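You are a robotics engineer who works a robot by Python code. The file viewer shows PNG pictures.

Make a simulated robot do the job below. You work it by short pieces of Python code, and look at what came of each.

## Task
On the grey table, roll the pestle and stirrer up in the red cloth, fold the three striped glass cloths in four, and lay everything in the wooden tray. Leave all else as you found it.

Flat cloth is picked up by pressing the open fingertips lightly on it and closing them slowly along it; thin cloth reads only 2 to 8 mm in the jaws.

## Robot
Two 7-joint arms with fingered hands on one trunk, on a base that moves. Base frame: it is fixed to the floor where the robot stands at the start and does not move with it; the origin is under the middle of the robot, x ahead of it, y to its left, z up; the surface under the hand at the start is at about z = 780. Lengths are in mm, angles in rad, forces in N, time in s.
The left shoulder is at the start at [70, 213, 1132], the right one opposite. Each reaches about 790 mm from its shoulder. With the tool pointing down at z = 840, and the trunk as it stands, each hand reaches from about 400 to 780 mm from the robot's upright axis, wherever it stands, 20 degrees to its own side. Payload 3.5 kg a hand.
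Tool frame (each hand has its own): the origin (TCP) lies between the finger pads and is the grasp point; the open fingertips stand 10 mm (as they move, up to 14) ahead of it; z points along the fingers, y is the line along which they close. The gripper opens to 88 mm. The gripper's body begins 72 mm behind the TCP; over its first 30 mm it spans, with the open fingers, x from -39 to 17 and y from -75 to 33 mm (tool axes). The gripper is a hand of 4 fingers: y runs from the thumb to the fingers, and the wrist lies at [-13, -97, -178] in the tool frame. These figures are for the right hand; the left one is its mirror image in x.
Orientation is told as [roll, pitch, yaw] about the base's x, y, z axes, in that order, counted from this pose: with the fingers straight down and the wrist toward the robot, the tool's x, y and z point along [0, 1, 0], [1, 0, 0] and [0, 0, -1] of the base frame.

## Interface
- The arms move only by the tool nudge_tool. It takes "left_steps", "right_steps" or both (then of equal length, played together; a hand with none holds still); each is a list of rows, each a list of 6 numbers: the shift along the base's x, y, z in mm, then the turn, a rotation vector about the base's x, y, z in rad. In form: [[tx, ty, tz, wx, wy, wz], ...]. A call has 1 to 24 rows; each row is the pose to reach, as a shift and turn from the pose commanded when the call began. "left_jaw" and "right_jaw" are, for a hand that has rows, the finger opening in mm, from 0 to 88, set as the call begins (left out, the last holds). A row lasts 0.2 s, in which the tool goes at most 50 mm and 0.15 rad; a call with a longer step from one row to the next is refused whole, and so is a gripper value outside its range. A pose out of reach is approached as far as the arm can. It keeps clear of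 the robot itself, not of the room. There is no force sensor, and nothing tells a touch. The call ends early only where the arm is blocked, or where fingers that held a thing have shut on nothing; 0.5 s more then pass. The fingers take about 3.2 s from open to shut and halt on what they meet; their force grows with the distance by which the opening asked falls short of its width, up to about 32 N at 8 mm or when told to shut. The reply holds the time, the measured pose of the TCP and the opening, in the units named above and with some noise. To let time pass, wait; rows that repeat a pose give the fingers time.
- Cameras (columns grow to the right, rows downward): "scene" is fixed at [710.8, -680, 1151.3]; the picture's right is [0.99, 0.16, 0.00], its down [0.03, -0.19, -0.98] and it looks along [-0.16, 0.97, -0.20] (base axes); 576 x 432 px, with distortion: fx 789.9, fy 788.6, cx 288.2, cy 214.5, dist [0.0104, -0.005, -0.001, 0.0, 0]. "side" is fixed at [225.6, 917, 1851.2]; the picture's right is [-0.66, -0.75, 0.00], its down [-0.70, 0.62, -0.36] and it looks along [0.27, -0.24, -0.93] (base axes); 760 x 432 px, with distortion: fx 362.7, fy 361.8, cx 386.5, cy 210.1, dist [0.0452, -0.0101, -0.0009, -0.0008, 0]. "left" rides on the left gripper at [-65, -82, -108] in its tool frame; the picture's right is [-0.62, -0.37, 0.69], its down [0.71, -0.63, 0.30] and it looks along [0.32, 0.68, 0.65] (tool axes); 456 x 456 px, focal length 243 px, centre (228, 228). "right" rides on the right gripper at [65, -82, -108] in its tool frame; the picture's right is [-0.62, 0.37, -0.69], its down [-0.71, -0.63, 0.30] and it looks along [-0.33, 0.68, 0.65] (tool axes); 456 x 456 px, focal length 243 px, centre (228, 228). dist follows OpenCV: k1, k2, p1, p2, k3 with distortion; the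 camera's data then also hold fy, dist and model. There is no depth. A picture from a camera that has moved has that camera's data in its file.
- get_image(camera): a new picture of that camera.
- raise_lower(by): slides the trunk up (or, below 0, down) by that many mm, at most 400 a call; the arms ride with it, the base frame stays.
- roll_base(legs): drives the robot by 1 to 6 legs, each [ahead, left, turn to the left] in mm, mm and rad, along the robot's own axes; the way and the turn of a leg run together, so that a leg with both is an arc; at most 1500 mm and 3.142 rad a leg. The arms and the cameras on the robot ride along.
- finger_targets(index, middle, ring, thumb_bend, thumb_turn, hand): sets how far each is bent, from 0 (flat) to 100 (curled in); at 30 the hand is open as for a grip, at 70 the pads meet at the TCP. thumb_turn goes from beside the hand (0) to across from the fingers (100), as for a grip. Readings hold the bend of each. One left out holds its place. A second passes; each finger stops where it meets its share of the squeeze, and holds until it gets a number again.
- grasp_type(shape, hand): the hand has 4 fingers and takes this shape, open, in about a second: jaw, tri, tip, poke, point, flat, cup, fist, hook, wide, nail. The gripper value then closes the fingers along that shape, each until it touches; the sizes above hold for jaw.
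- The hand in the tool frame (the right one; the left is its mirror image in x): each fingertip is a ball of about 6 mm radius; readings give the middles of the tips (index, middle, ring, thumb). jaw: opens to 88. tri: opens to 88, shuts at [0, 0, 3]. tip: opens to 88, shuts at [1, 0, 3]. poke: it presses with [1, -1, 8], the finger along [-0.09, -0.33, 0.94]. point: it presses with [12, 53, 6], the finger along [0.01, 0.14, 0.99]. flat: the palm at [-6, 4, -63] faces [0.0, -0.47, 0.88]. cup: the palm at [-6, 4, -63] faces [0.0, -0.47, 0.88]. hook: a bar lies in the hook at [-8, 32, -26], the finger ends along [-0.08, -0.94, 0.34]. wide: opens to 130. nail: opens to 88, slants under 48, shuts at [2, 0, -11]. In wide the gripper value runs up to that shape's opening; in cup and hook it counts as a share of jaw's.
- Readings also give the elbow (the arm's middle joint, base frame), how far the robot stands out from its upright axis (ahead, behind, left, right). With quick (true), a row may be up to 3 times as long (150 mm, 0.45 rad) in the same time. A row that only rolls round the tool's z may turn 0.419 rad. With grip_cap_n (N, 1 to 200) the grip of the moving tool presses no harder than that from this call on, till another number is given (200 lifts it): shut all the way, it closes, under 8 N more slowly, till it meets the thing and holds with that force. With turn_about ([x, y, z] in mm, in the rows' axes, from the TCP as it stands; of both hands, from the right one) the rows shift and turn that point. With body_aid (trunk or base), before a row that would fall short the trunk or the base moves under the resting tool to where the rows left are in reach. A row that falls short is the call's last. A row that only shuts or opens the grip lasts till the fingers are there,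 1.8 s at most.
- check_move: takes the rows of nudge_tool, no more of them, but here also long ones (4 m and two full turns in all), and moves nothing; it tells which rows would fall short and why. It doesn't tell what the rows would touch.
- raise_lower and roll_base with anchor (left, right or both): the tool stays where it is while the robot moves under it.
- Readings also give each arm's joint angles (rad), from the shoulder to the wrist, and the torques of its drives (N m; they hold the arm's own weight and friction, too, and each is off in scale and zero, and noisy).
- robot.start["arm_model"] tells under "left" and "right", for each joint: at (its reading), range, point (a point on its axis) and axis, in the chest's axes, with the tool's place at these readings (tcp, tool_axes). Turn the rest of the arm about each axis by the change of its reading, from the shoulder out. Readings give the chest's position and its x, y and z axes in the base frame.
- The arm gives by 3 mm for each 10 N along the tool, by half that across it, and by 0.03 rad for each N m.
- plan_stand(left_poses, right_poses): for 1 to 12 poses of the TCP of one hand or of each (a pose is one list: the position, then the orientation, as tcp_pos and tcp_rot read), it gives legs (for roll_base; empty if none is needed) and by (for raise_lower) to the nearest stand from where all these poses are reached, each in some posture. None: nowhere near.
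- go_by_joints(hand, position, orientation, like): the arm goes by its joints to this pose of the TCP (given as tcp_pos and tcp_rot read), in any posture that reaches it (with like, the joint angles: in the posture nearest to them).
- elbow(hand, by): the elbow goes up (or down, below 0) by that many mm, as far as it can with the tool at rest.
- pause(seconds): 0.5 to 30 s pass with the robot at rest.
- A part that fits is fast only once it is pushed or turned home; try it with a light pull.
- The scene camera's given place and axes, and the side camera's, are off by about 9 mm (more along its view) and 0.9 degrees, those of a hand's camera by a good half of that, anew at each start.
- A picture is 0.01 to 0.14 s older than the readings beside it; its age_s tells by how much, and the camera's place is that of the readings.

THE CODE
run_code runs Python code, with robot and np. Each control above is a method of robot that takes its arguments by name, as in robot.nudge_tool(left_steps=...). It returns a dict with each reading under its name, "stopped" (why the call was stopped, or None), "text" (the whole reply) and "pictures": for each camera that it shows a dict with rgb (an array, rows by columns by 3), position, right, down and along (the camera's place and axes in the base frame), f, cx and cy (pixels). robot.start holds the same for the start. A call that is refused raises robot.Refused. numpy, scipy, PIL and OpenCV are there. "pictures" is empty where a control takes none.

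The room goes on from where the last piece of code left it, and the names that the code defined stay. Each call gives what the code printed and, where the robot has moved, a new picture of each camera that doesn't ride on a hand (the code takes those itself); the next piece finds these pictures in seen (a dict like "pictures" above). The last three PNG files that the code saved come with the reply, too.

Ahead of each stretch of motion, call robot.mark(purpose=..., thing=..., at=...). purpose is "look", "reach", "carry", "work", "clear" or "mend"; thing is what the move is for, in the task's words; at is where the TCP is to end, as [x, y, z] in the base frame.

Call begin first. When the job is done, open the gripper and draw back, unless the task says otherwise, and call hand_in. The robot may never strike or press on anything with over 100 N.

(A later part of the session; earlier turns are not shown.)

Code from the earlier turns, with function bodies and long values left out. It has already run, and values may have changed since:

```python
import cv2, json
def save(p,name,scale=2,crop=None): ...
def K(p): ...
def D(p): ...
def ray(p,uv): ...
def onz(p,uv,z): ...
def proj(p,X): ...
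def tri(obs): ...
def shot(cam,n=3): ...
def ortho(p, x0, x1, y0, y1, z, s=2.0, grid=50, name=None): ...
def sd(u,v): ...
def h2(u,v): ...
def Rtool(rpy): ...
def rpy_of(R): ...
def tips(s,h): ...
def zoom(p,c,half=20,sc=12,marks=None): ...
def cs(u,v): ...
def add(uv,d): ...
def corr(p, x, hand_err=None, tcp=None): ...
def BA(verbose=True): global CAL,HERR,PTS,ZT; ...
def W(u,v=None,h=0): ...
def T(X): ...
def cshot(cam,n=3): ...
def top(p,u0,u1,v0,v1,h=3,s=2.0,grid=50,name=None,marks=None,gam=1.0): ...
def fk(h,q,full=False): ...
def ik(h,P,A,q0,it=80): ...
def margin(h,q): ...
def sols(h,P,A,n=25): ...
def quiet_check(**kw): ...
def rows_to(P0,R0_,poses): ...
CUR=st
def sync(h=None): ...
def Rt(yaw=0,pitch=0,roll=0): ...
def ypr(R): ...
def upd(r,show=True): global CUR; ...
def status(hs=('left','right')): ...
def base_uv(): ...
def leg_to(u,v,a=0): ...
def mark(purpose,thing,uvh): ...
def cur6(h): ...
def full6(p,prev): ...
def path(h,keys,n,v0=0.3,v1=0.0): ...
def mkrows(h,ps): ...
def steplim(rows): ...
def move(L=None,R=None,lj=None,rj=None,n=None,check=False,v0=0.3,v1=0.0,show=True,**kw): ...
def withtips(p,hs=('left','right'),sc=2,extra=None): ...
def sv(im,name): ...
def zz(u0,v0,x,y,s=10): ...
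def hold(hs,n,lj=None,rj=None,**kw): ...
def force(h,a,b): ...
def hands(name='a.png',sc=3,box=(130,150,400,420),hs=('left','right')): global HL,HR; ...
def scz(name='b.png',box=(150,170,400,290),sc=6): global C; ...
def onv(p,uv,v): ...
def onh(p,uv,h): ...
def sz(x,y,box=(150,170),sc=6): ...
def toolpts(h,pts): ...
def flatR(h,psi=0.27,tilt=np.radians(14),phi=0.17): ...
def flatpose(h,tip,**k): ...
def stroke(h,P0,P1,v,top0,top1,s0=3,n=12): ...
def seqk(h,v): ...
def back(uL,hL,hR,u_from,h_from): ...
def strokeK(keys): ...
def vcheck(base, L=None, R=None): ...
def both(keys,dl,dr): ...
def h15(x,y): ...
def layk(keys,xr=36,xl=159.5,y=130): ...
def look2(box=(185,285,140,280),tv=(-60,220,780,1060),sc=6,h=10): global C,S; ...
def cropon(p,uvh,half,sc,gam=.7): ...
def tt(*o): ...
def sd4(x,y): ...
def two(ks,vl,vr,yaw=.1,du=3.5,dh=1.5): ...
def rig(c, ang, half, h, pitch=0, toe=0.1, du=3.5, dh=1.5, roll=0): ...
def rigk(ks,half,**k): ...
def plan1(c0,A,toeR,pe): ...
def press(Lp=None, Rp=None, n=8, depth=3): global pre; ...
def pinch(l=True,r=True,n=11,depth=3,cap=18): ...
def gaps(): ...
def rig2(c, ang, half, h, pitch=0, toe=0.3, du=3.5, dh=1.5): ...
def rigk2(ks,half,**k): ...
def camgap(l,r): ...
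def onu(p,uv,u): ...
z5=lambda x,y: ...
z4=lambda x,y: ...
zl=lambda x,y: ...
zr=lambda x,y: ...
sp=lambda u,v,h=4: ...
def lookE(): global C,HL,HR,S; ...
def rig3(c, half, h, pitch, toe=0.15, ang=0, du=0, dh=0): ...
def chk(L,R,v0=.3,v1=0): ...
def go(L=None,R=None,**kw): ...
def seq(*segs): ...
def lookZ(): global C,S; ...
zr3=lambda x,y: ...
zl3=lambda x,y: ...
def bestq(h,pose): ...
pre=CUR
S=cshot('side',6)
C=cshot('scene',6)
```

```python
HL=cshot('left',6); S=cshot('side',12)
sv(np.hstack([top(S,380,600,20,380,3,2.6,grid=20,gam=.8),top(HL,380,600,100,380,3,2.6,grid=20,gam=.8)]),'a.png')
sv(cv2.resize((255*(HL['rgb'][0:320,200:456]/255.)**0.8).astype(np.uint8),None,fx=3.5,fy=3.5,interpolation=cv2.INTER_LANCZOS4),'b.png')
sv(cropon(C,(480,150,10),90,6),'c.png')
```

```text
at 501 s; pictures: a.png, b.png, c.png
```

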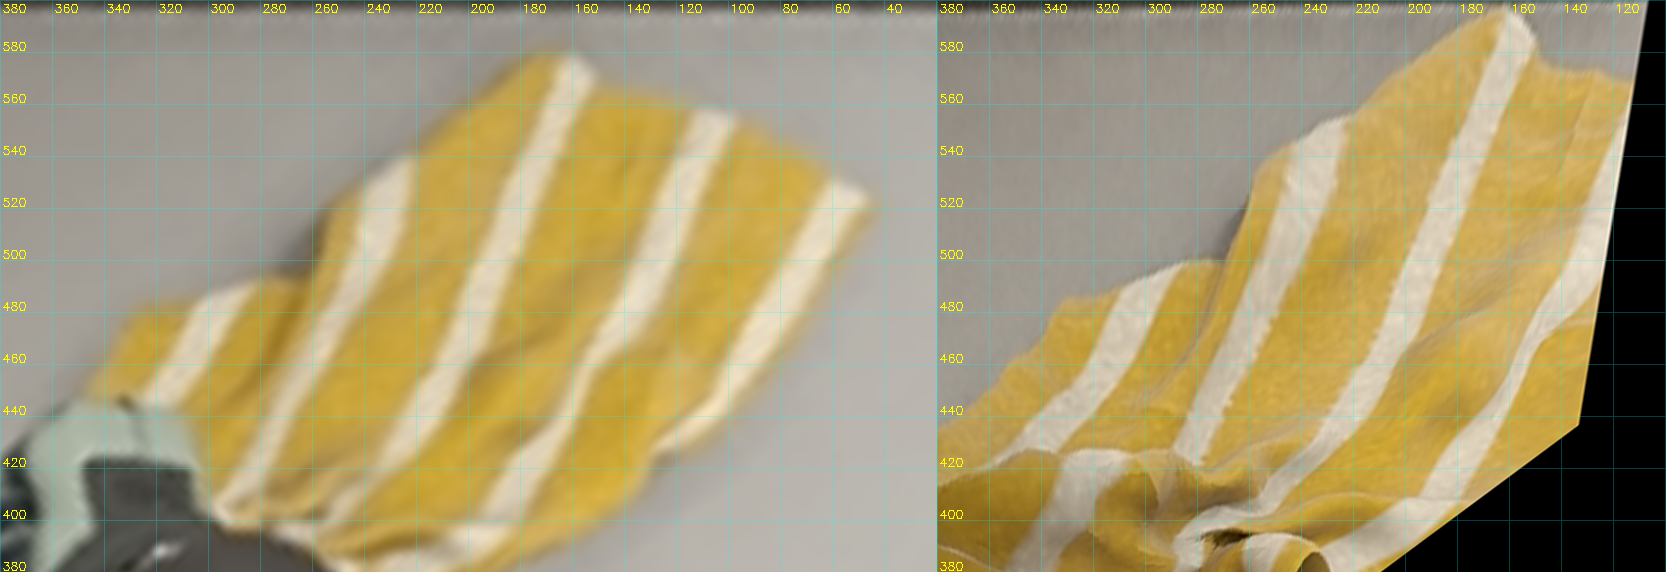

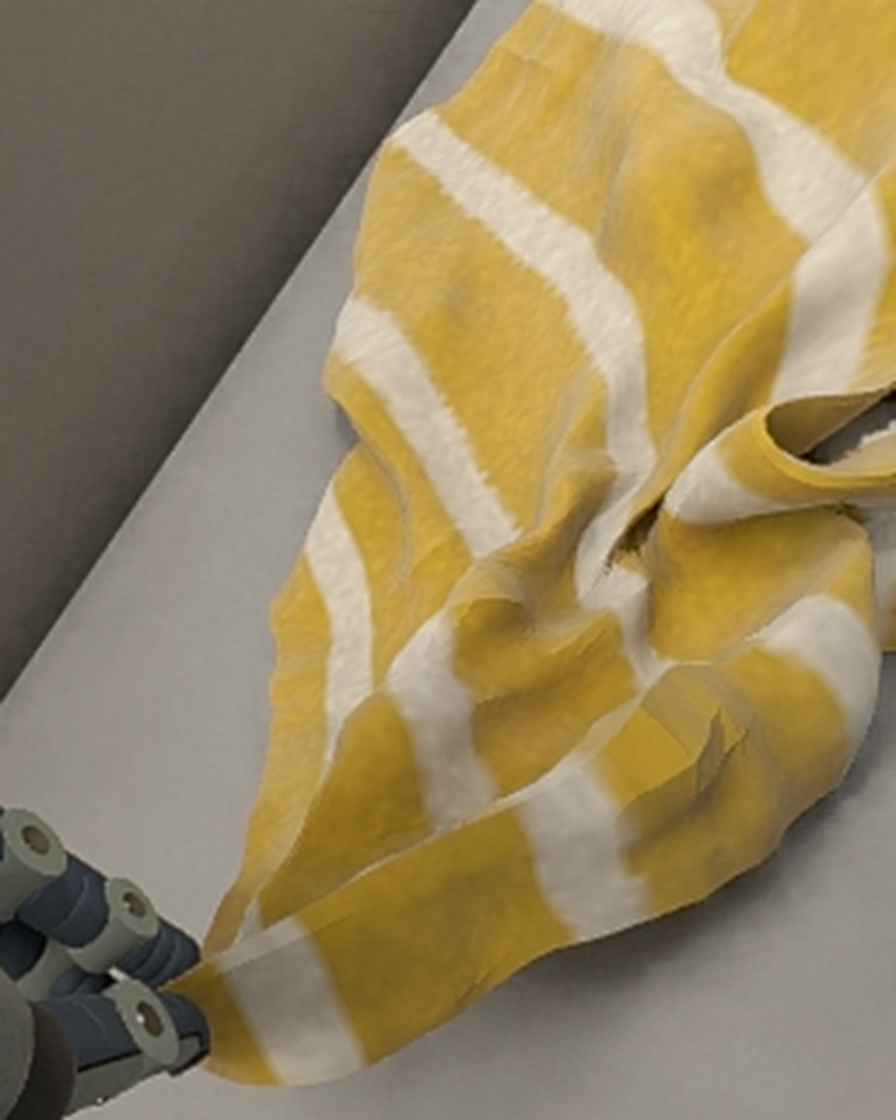

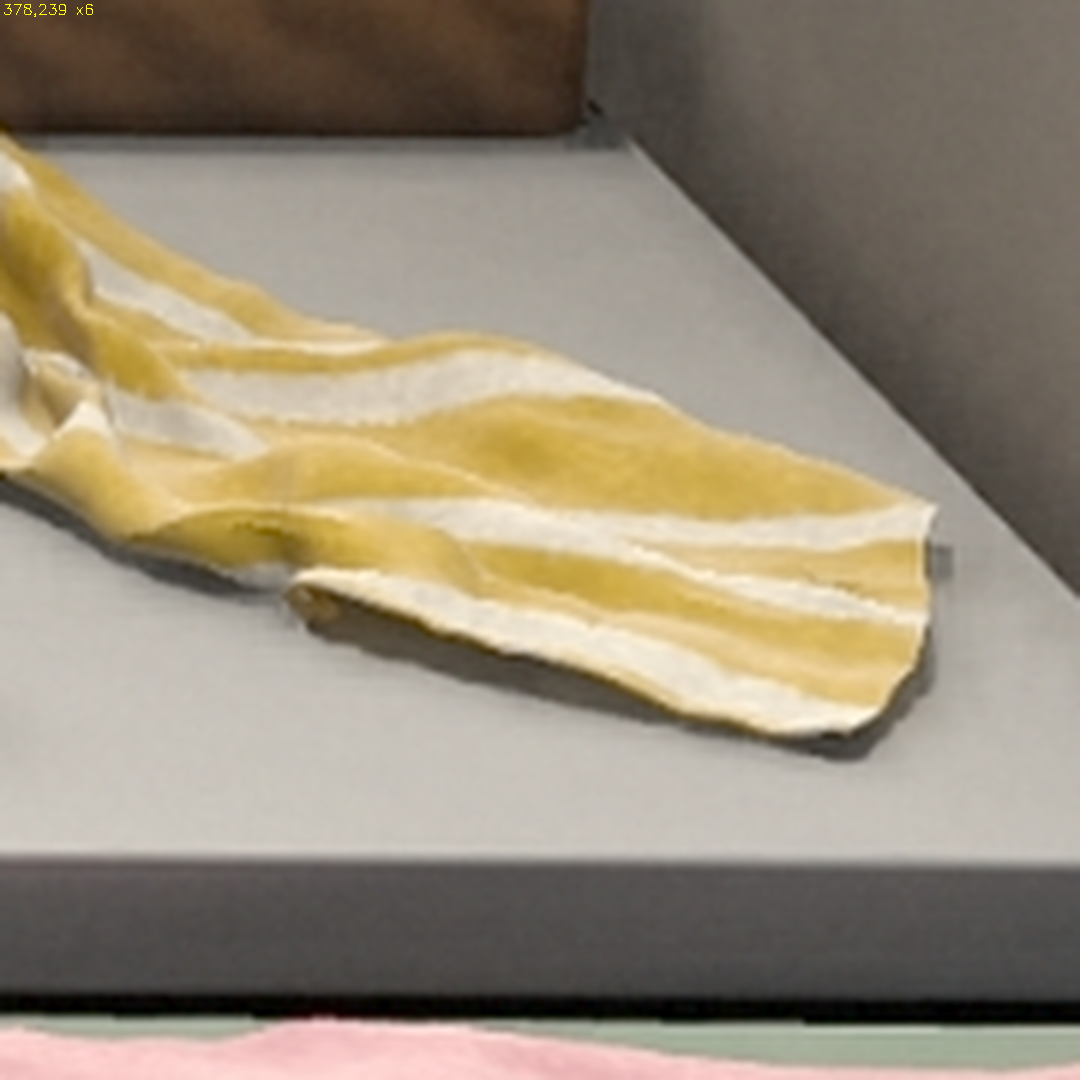

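```python
mark('work','yellow striped glass cloth',(345,330,400))
Lk=[(9,(355,365,250,-.15,-.25,0)),(19,(345,330,400,-.2,-.5,0))]
go(Lk,None,grip_cap_n=15); gaps()
S=cshot('side',4);C=cshot('scene',4); hands(sc=1.8,box=(0,0,456,456))
sv(np.hstack([cropon(S,(345,300,200),67,6),cropon(C,(370,280,200),201,2)]),'b.png')
```

```text
t505.6 L uvh [345.9 330.7 400.4] err [0.9 0.7 0.4] ypr [-0.2 -0.5  0. ] open 0.0 q [ 2.26  0.51  1.53  1.8   1.21  0.37 -0.48] tiph [397.5 397.7 399.4 395.4]
left [[-4.0, 0.6, 3.6], [10.0, 0.0, 3.1], [23.7, -1.1, 0.6], [1.1, -4.8, 3.1]] gap [ 7.4 10.1]
right [[3.7, 27.0, 3.6], [-9.4, 26.7, 3.0], [-22.6, 25.9, 1.0], [0.2, -25.3, 2.6]] gap [52.4 52.9]
at 506 s; pictures: scene, side, a.png, b.png
```

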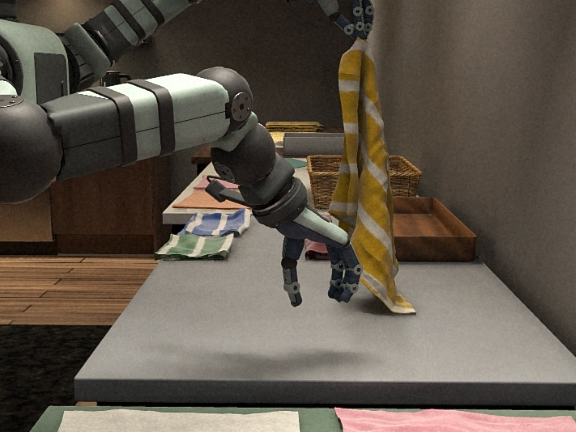

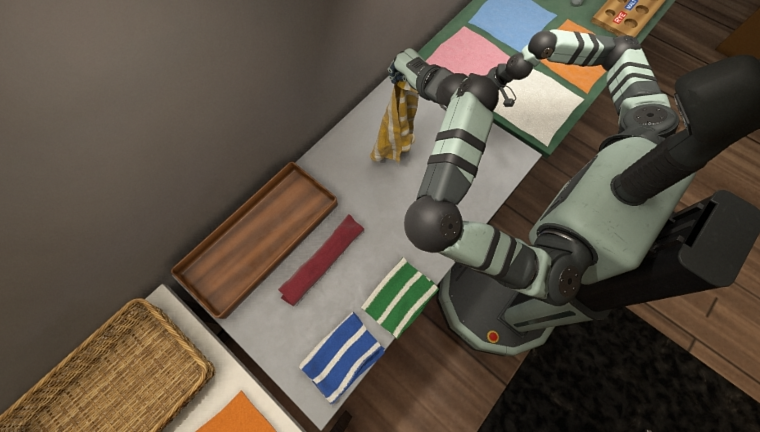

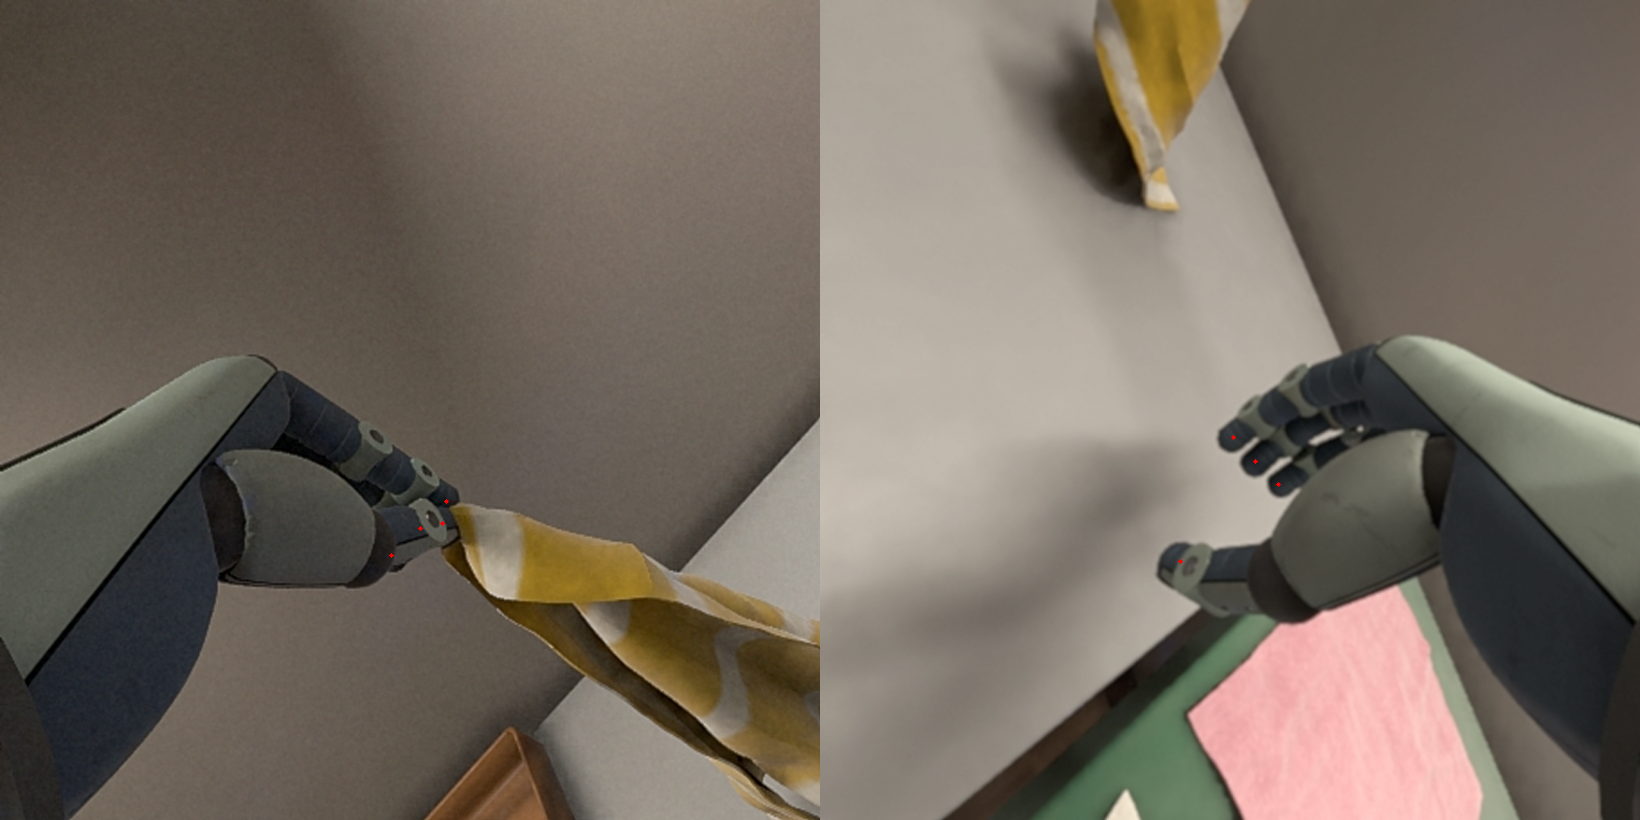

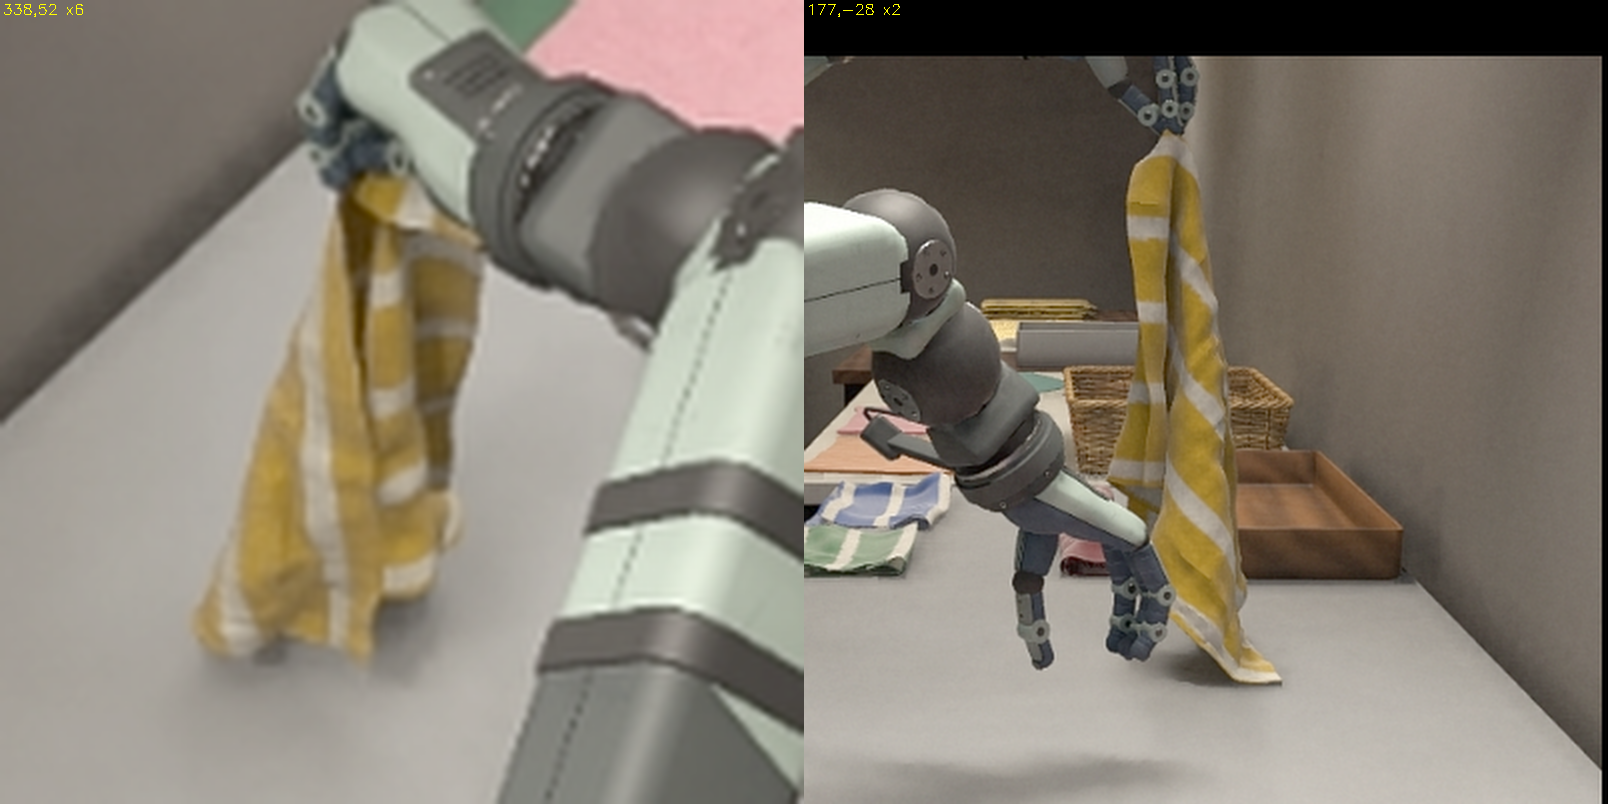

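```python
status()
import inspect
```

```text
t505.6 L uvh [345.9 330.7 400.4] err [0.9 0.7 0.4] ypr [-0.2 -0.5  0. ] open 0.0 q [ 2.26  0.51  1.53  1.8   1.21  0.37 -0.48] tiph [397.5 397.7 399.4 395.4]
t505.6 R uvh [275.8  55.7  81.1] err [0.8 0.7 1.1] ypr [ 0.5  -0.02  0.  ] open 38.6 q [ 1.12  1.06  2.09  1.98  1.1   0.35 -1.36] tiph [78.  78.6 80.5 78. ]
at 506 s; pictures: none, as the robot has not moved
```

```python
C=cshot('scene',4); S=cshot('side',4); HL=cshot('left',2); HR=cshot('right',2)
sv(cv2.resize((255*(C['rgb']/255.)**0.7).astype(np.uint8),None,fx=2.5,fy=2.5,interpolation=cv2.INTER_LANCZOS4),'a.png')
sv(cv2.resize((255*(S['rgb']/255.)**0.7).astype(np.uint8),None,fx=2.2,fy=2.2,interpolation=cv2.INTER_LANCZOS4),'b.png')
sv(np.hstack([cv2.resize((255*(p['rgb']/255.)**0.7).astype(np.uint8),None,fx=1.9,fy=1.9,interpolation=cv2.INTER_LANCZOS4) for p in (HL,HR)]),'c.png')
print(T(C['position']),T(S['position']),T(HL['position']),T(HR['position']))
```

```text
[ 251.32691244 -847.71250017  344.73701084] [ -10.62686787  795.72496087 1050.60420016] [214.51079437 290.99927242 460.64004044] [171.34486939  73.17593925 188.09648772]
at 506 s; pictures: a.png, b.png, c.png
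```

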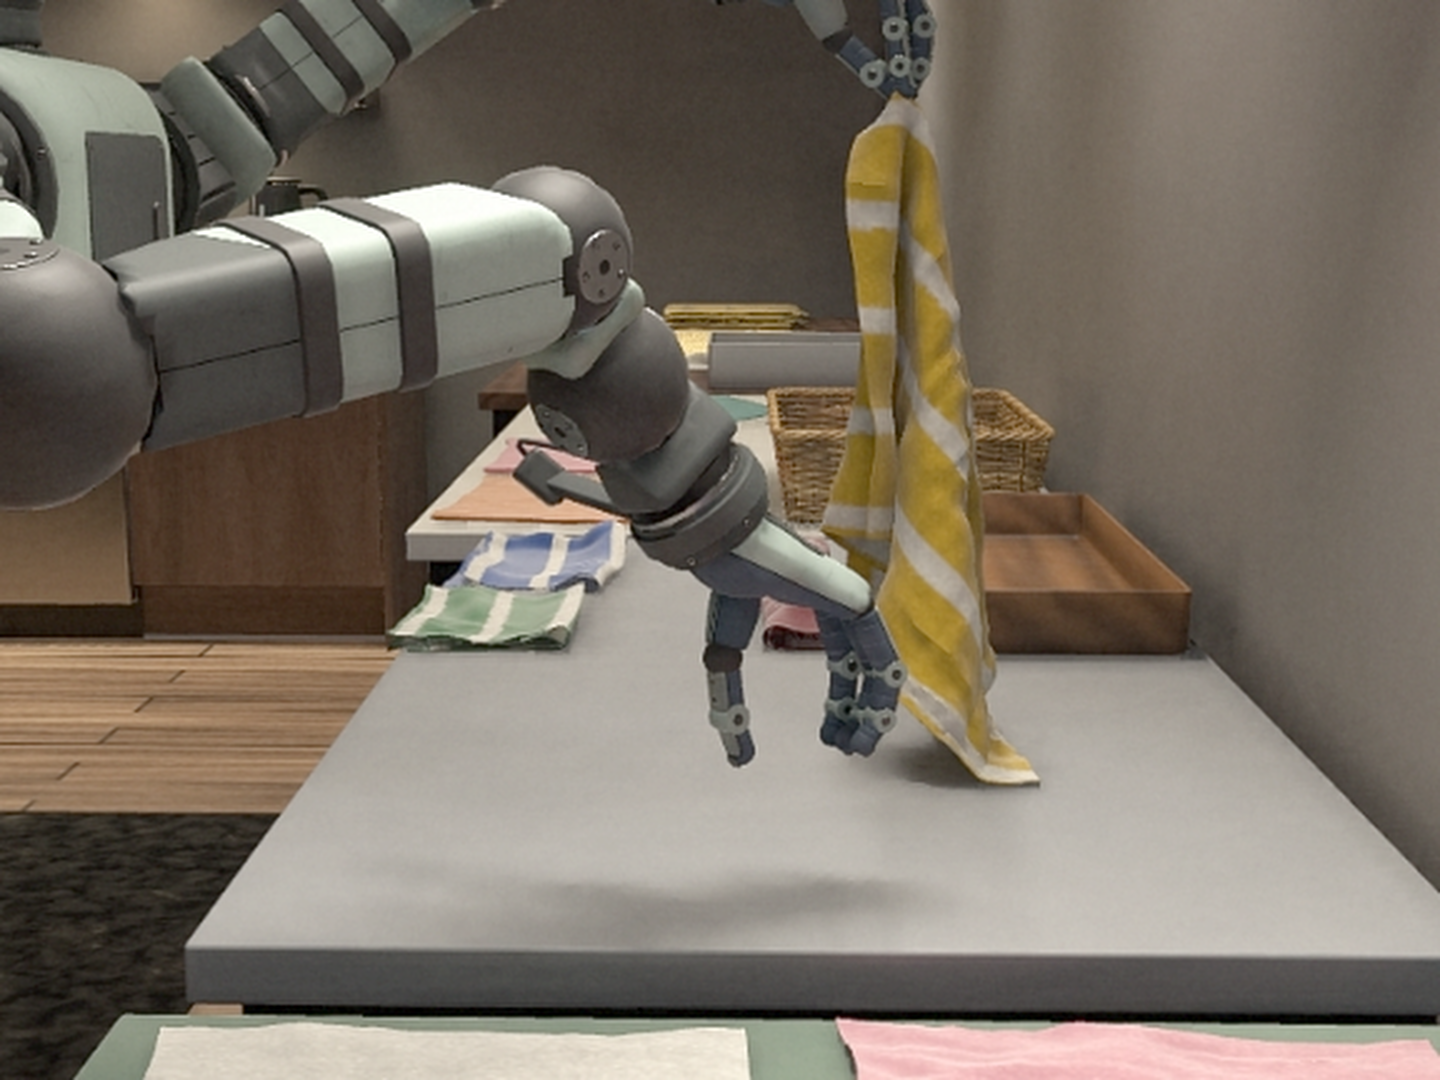

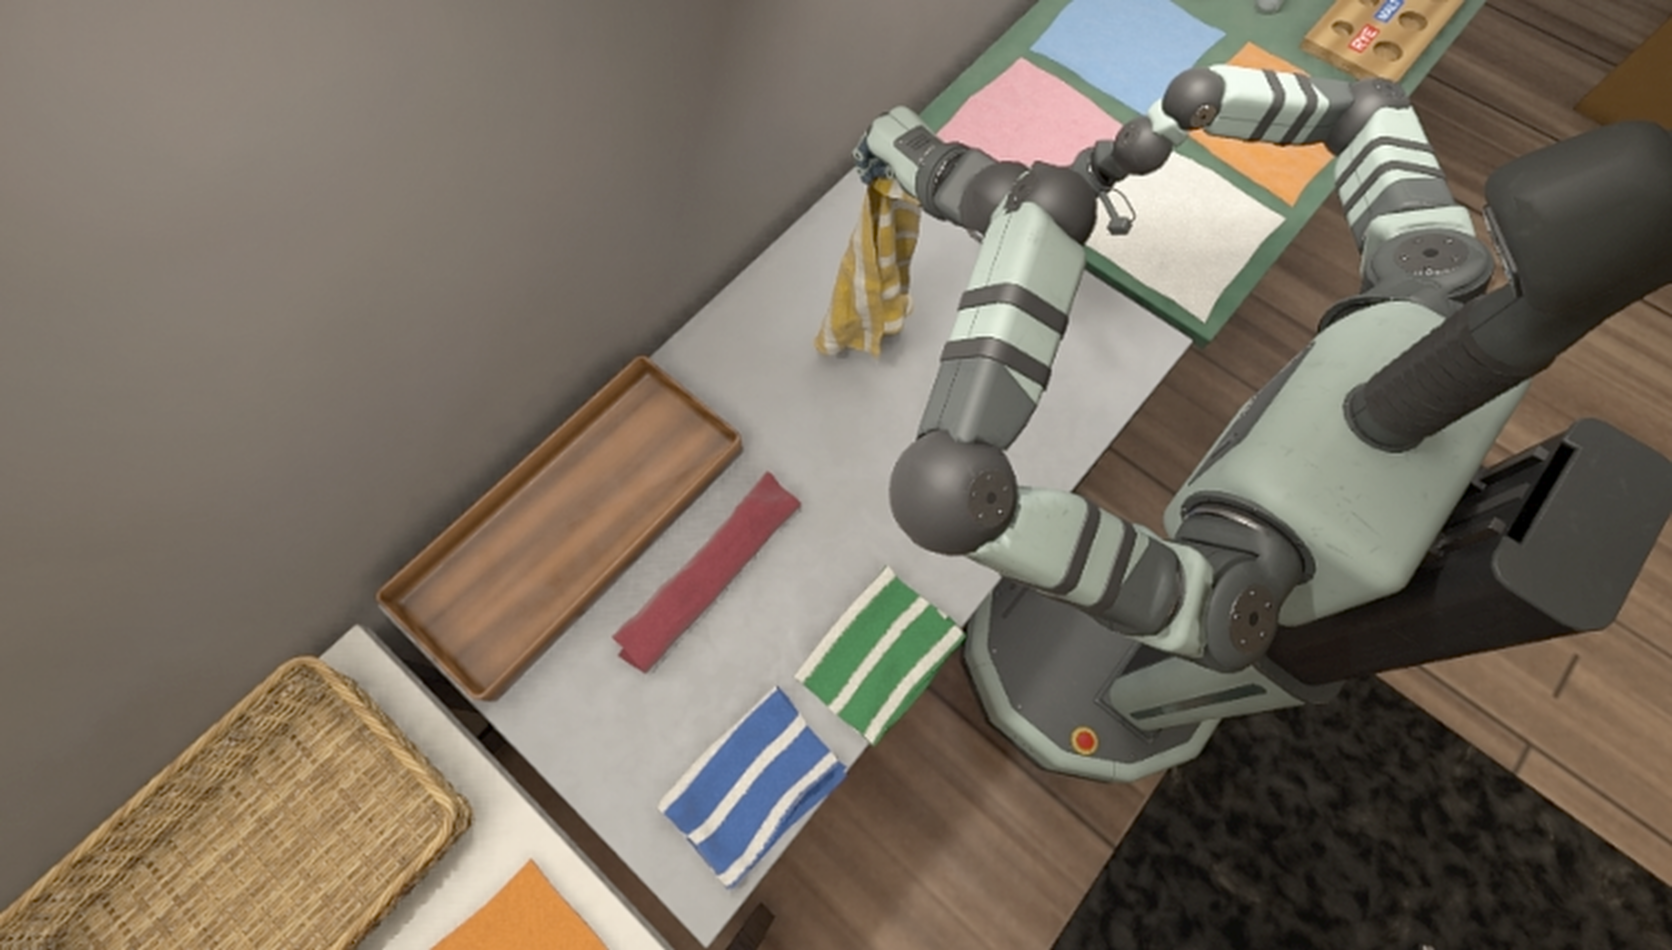

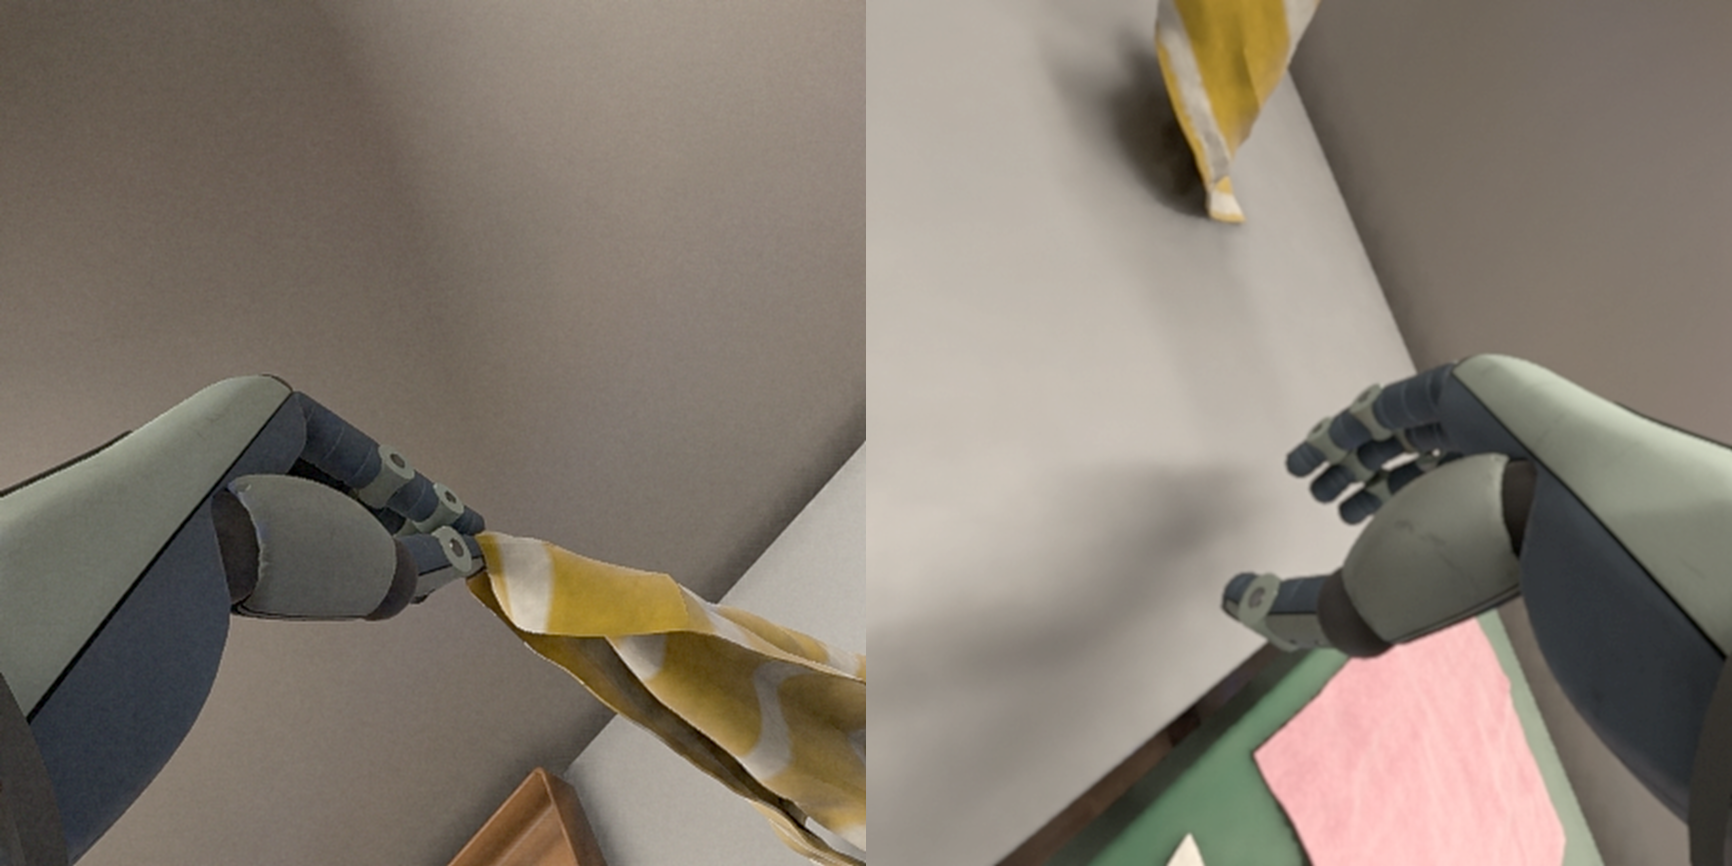

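```python
C=cshot('scene',8); S=cshot('side',10)
def crop(p,x0,y0,x1,y1,sc,gam=.7,gr=10):
    im=cv2.resize((255*(p['rgb'][y0:y1,x0:x1]/255.)**gam).astype(np.uint8),None,fx=sc,fy=sc,interpolation=cv2.INTER_LANCZOS4)
    for x in range((x0//gr+1)*gr,x1,gr):
        X=int((x-x0+.5)*sc); cv2.line(im,(X,0),(X,8),(255,255,0),1); cv2.putText(im,str(x),(X-12,20),0,.35,(255,255,0),1)
    for y in range((y0//gr+1)*gr,y1,gr):
        Y=int((y-y0+.5)*sc); cv2.line(im,(0,Y),(8,Y),(255,255,0),1); cv2.putText(im,str(y),(10,Y+4),0,.35,(255,255,0),1)
    return im
sv(crop(C,300,150,430,325,7),'a.png'); sv(crop(S,355,65,435,175,11),'b.png')
```

```text
at 506 s; pictures: a.png, b.png
```

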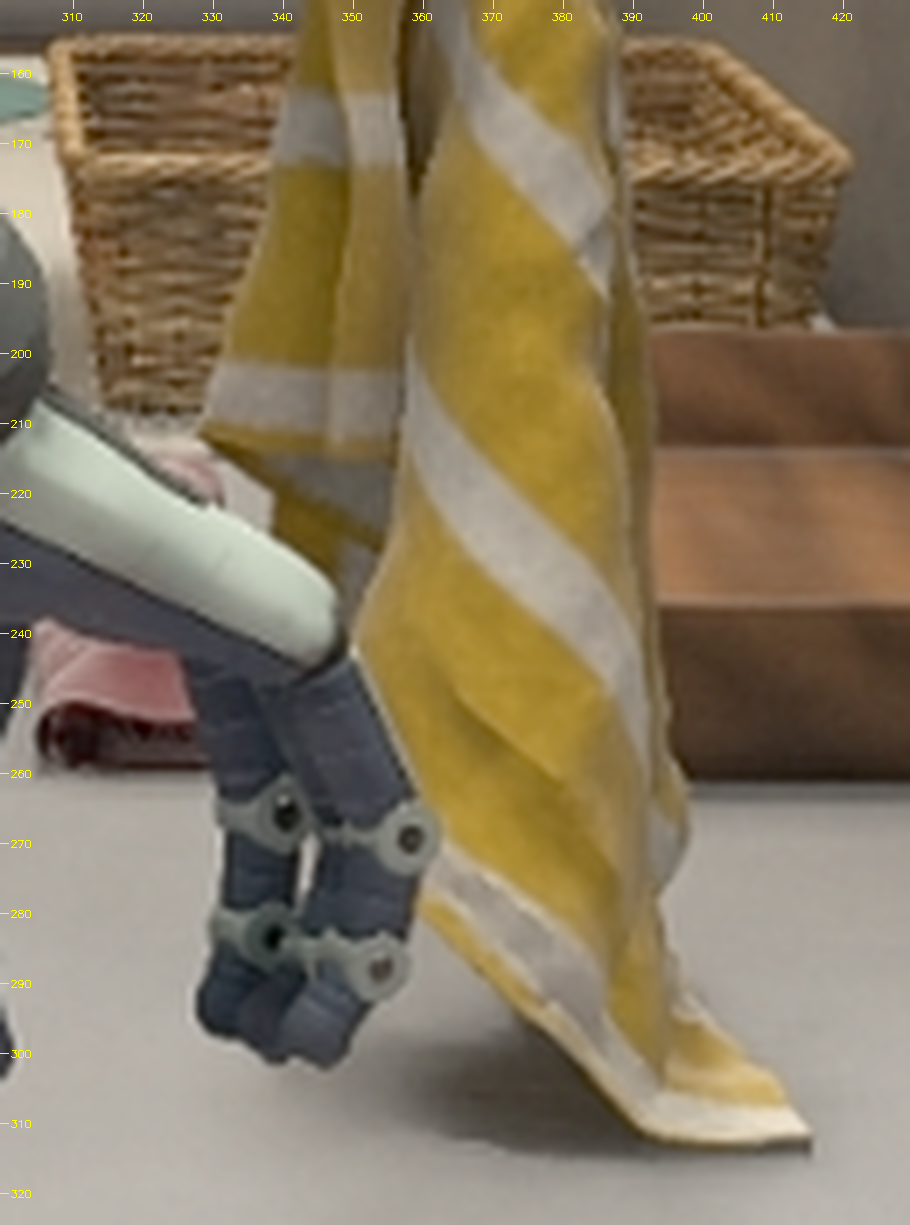

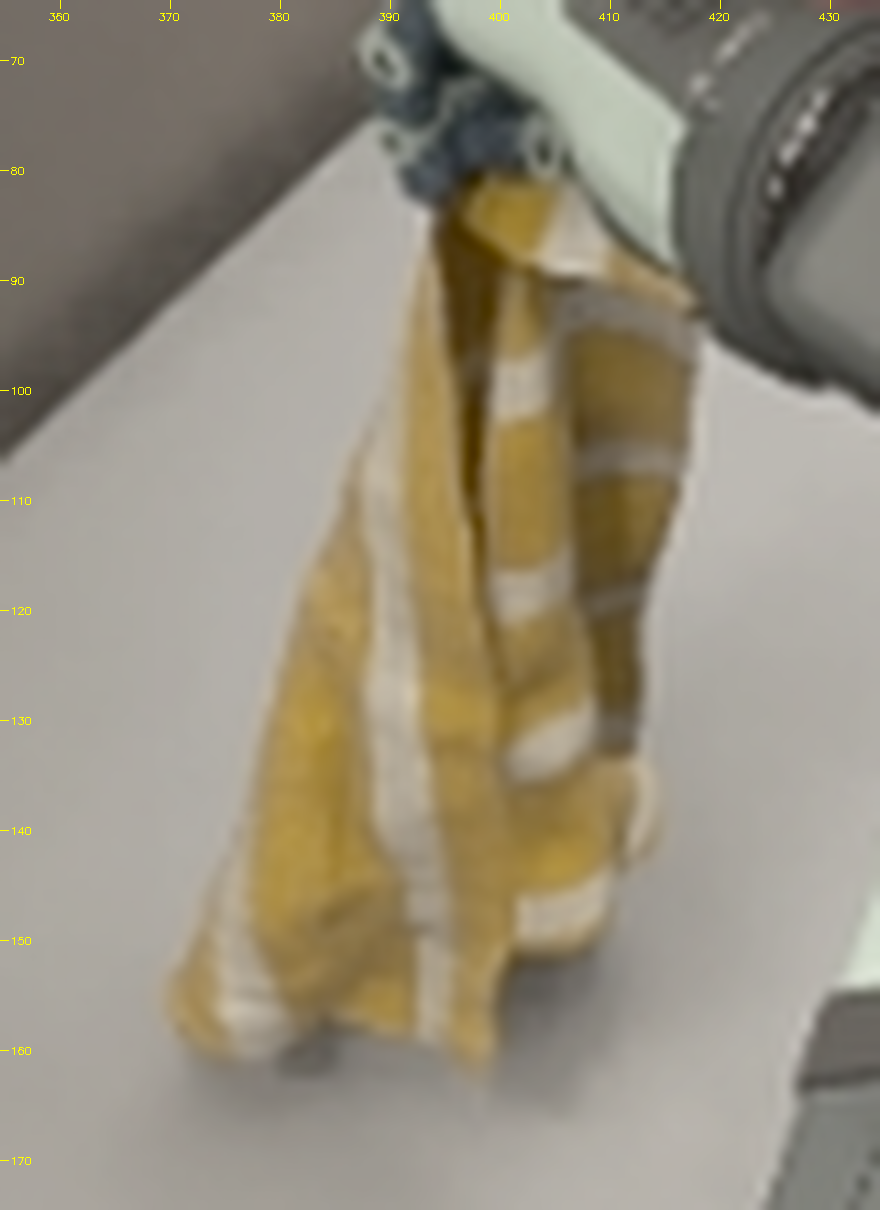

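```python
for sp in [(329,212),(347,214),(357,214),(350,241),(360,279),(415,312),(339,72),(339,165),(339,85)]:
    print(sp)
    for v in (260,280,300,320,340,360,380):
        X=onv(C,sp,v); print('   ',X,proj(S,W(X))[0].round(1),proj(HL,W(X))[0].round(0),proj(HR,W(X))[0].round(0))
sv(crop(C,315,25,405,160,8),'a.png'); sv(crop(HL,230,260,456,456,5,gr=20),'b.png'); sv(crop(HR,130,0,260,130,8,gr=20),'c.png')
```

```text
(329, 212)
    [299.2 260.  146.6] [425.4 130.5] [627. 436.] [ 188. -110.]
    [300. 280. 143.] [420.8 135.5] [603. 458.] [ 172. -131.]
    [300.9 300.  139.4] [416.2 140.5] [579. 478.] [ 157. -151.]
    [301.8 320.  135.9] [411.6 145.5] [556. 497.] [ 143. -170.]
    [302.6 340.  132.3] [406.9 150.6] [535. 515.] [ 130. -188.]
    [303.5 360.  128.7] [402.2 155.6] [514. 532.] [ 118. -204.]
    [304.4 380.  125.1] [397.6 160.6] [495. 548.] [ 106. -220.]
(347, 214)
    [324.8 260.  143.8] [418.5 126.3] [570. 401.] [215. -70.]
    [326.2 280.  140.2] [413.8 131.1] [549. 419.] [201. -89.]
    [327.5 300.  136.6] [409.1 136. ] [529. 437.] [ 188. -106.]
    [328.8 320.  132.9] [404.4 140.9] [510. 454.] [ 176. -123.]
    [330.1 340.  129.3] [399.6 145.8] [492. 469.] [ 164. -139.]
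    [331.5 360.  125.7] [394.8 150.7] [474. 485.] [ 153. -154.]
    [332.8 380.  122.1] [390.1 155.6] [458. 499.] [ 142. -169.]
(357, 214)
    [339.1 260.  143.9] [414.7 123.6] [544. 384.] [229. -55.]
    [340.7 280.  140.3] [410.  128.4] [524. 401.] [216. -73.]
    [342.2 300.  136.6] [405.2 133.2] [506. 418.] [203. -89.]
    [343.8 320.  133. ] [400.4 138. ] [488. 434.] [ 191. -105.]
    [345.4 340.  129.4] [395.6 142.9] [471. 448.] [ 180. -120.]
    [347.  360.  125.7] [390.8 147.7] [455. 463.] [ 170. -134.]
    [348.6 380.  122.1] [386.  152.5] [440. 476.] [ 159. -148.]
(350, 241)
    [329.8 260.  104.4] [416.2 132.9] [582. 414.] [185.  -8.]
    [331.2 280.  100.1] [411.6 137.7] [563. 431.] [173. -24.]
    [332.6 300.   95.8] [407.  142.6] [544. 447.] [163. -39.]
    [334.  320.   91.4] [402.4 147.4] [526. 463.] [152. -54.]
    [335.4 340.   87.1] [397.8 152.2] [509. 478.] [142. -68.]
    [336.9 360.   82.7] [393.2 157. ] [493. 492.] [133. -81.]
    [338.3 380.   78.4] [388.6 161.9] [478. 505.] [124. -94.]
(360, 279)
    [345.2 260.   48.2] [411.1 140.2] [583. 421.] [163.  56.]
    [346.9 280.   42.9] [406.7 144.9] [566. 436.] [154.  43.]
    [348.6 300.   37.5] [402.2 149.6] [549. 450.] [145.  30.]
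    [350.3 320.   32.2] [397.8 154.3] [534. 463.] [137.  18.]
    [352.  340.   26.8] [393.3 159. ] [519. 476.] [129.   7.]
    [353.6 360.   21.5] [388.9 163.7] [505. 488.] [122.  -4.]
    [355.3 380.   16.1] [384.5 168.4] [491. 500.] [115. -15.]
(415, 312)
    [426.1 260.   -1. ] [391.7 134.9] [503. 372.] [193. 105.]
    [429.3 280.   -7.2] [387.2 139.2] [491. 382.] [186.  95.]
    [432.4 300.  -13.5] [382.6 143.6] [480. 393.] [180.  86.]
    [435.6 320.  -19.7] [378.1 147.9] [469. 403.] [174.  77.]
    [438.7 340.  -26. ] [373.6 152.2] [459. 412.] [168.  68.]
    [441.9 360.  -32.2] [369.1 156.5] [449. 421.] [163.  60.]
    [445.  380.  -38.5] [364.6 160.8] [439. 430.] [157.  52.]
(339, 72)
    [310.5 260.  343. ] [429.8  81.4] [434. 267.] [ 2026. -3488.]
    [311.6 280.  342.9] [424.3  86.3] [403. 296.] [ 1746. -3348.]
    [312.7 300.  342.9] [418.8  91.3] [374. 325.] [ 1524. -3247.]
    [313.8 320.  342.9] [413.1  96.2] [347. 351.] [ 1339. -3162.]
    [314.8 340.  342.8] [407.5 101.3] [321. 376.] [ 1182. -3091.]
    [315.9 360.  342.8] [401.7 106.4] [297. 400.] [ 1048. -3030.]
    [317.  380.  342.8] [395.9 111.5] [273. 423.] [  932. -2976.]
(339, 165)
    [312.4 260.  214. ] [424.1 113.9] [550. 375.] [ 308. -280.]
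    [313.5 280.  211.6] [419.2 118.8] [525. 397.] [ 285. -305.]
    [314.6 300.  209.3] [414.2 123.8] [502. 418.] [ 264. -329.]
    [315.7 320.  206.9] [409.2 128.8] [479. 438.] [ 244. -351.]
    [316.8 340.  204.6] [404.2 133.8] [458. 457.] [ 225. -373.]
    [318.  360.  202.2] [399.2 138.8] [437. 475.] [ 208. -392.]
    [319.1 380.  199.8] [394.1 143.9] [418. 493.] [ 191. -411.]
(339, 85)
    [310.8 260.  325.3] [428.9  86.4] [454. 285.] [ 1177. -1903.]
    [311.9 280.  324.9] [423.5  91.3] [424. 313.] [ 1053. -1904.]
    [313.  300.  324.6] [418.   96.3] [396. 340.] [  946. -1909.]
    [314.  320.  324.2] [412.5 101.3] [369. 366.] [  852. -1914.]
    [315.1 340.  323.9] [407.  106.3] [344. 390.] [  769. -1919.]
    [316.2 360.  323.5] [401.3 111.4] [320. 413.] [  694. -1919.]
    [317.3 380.  323.2] [395.6 116.6] [298. 434.] [  627. -1922.]
at 506 s; pictures: a.png, b.png, c.png
```

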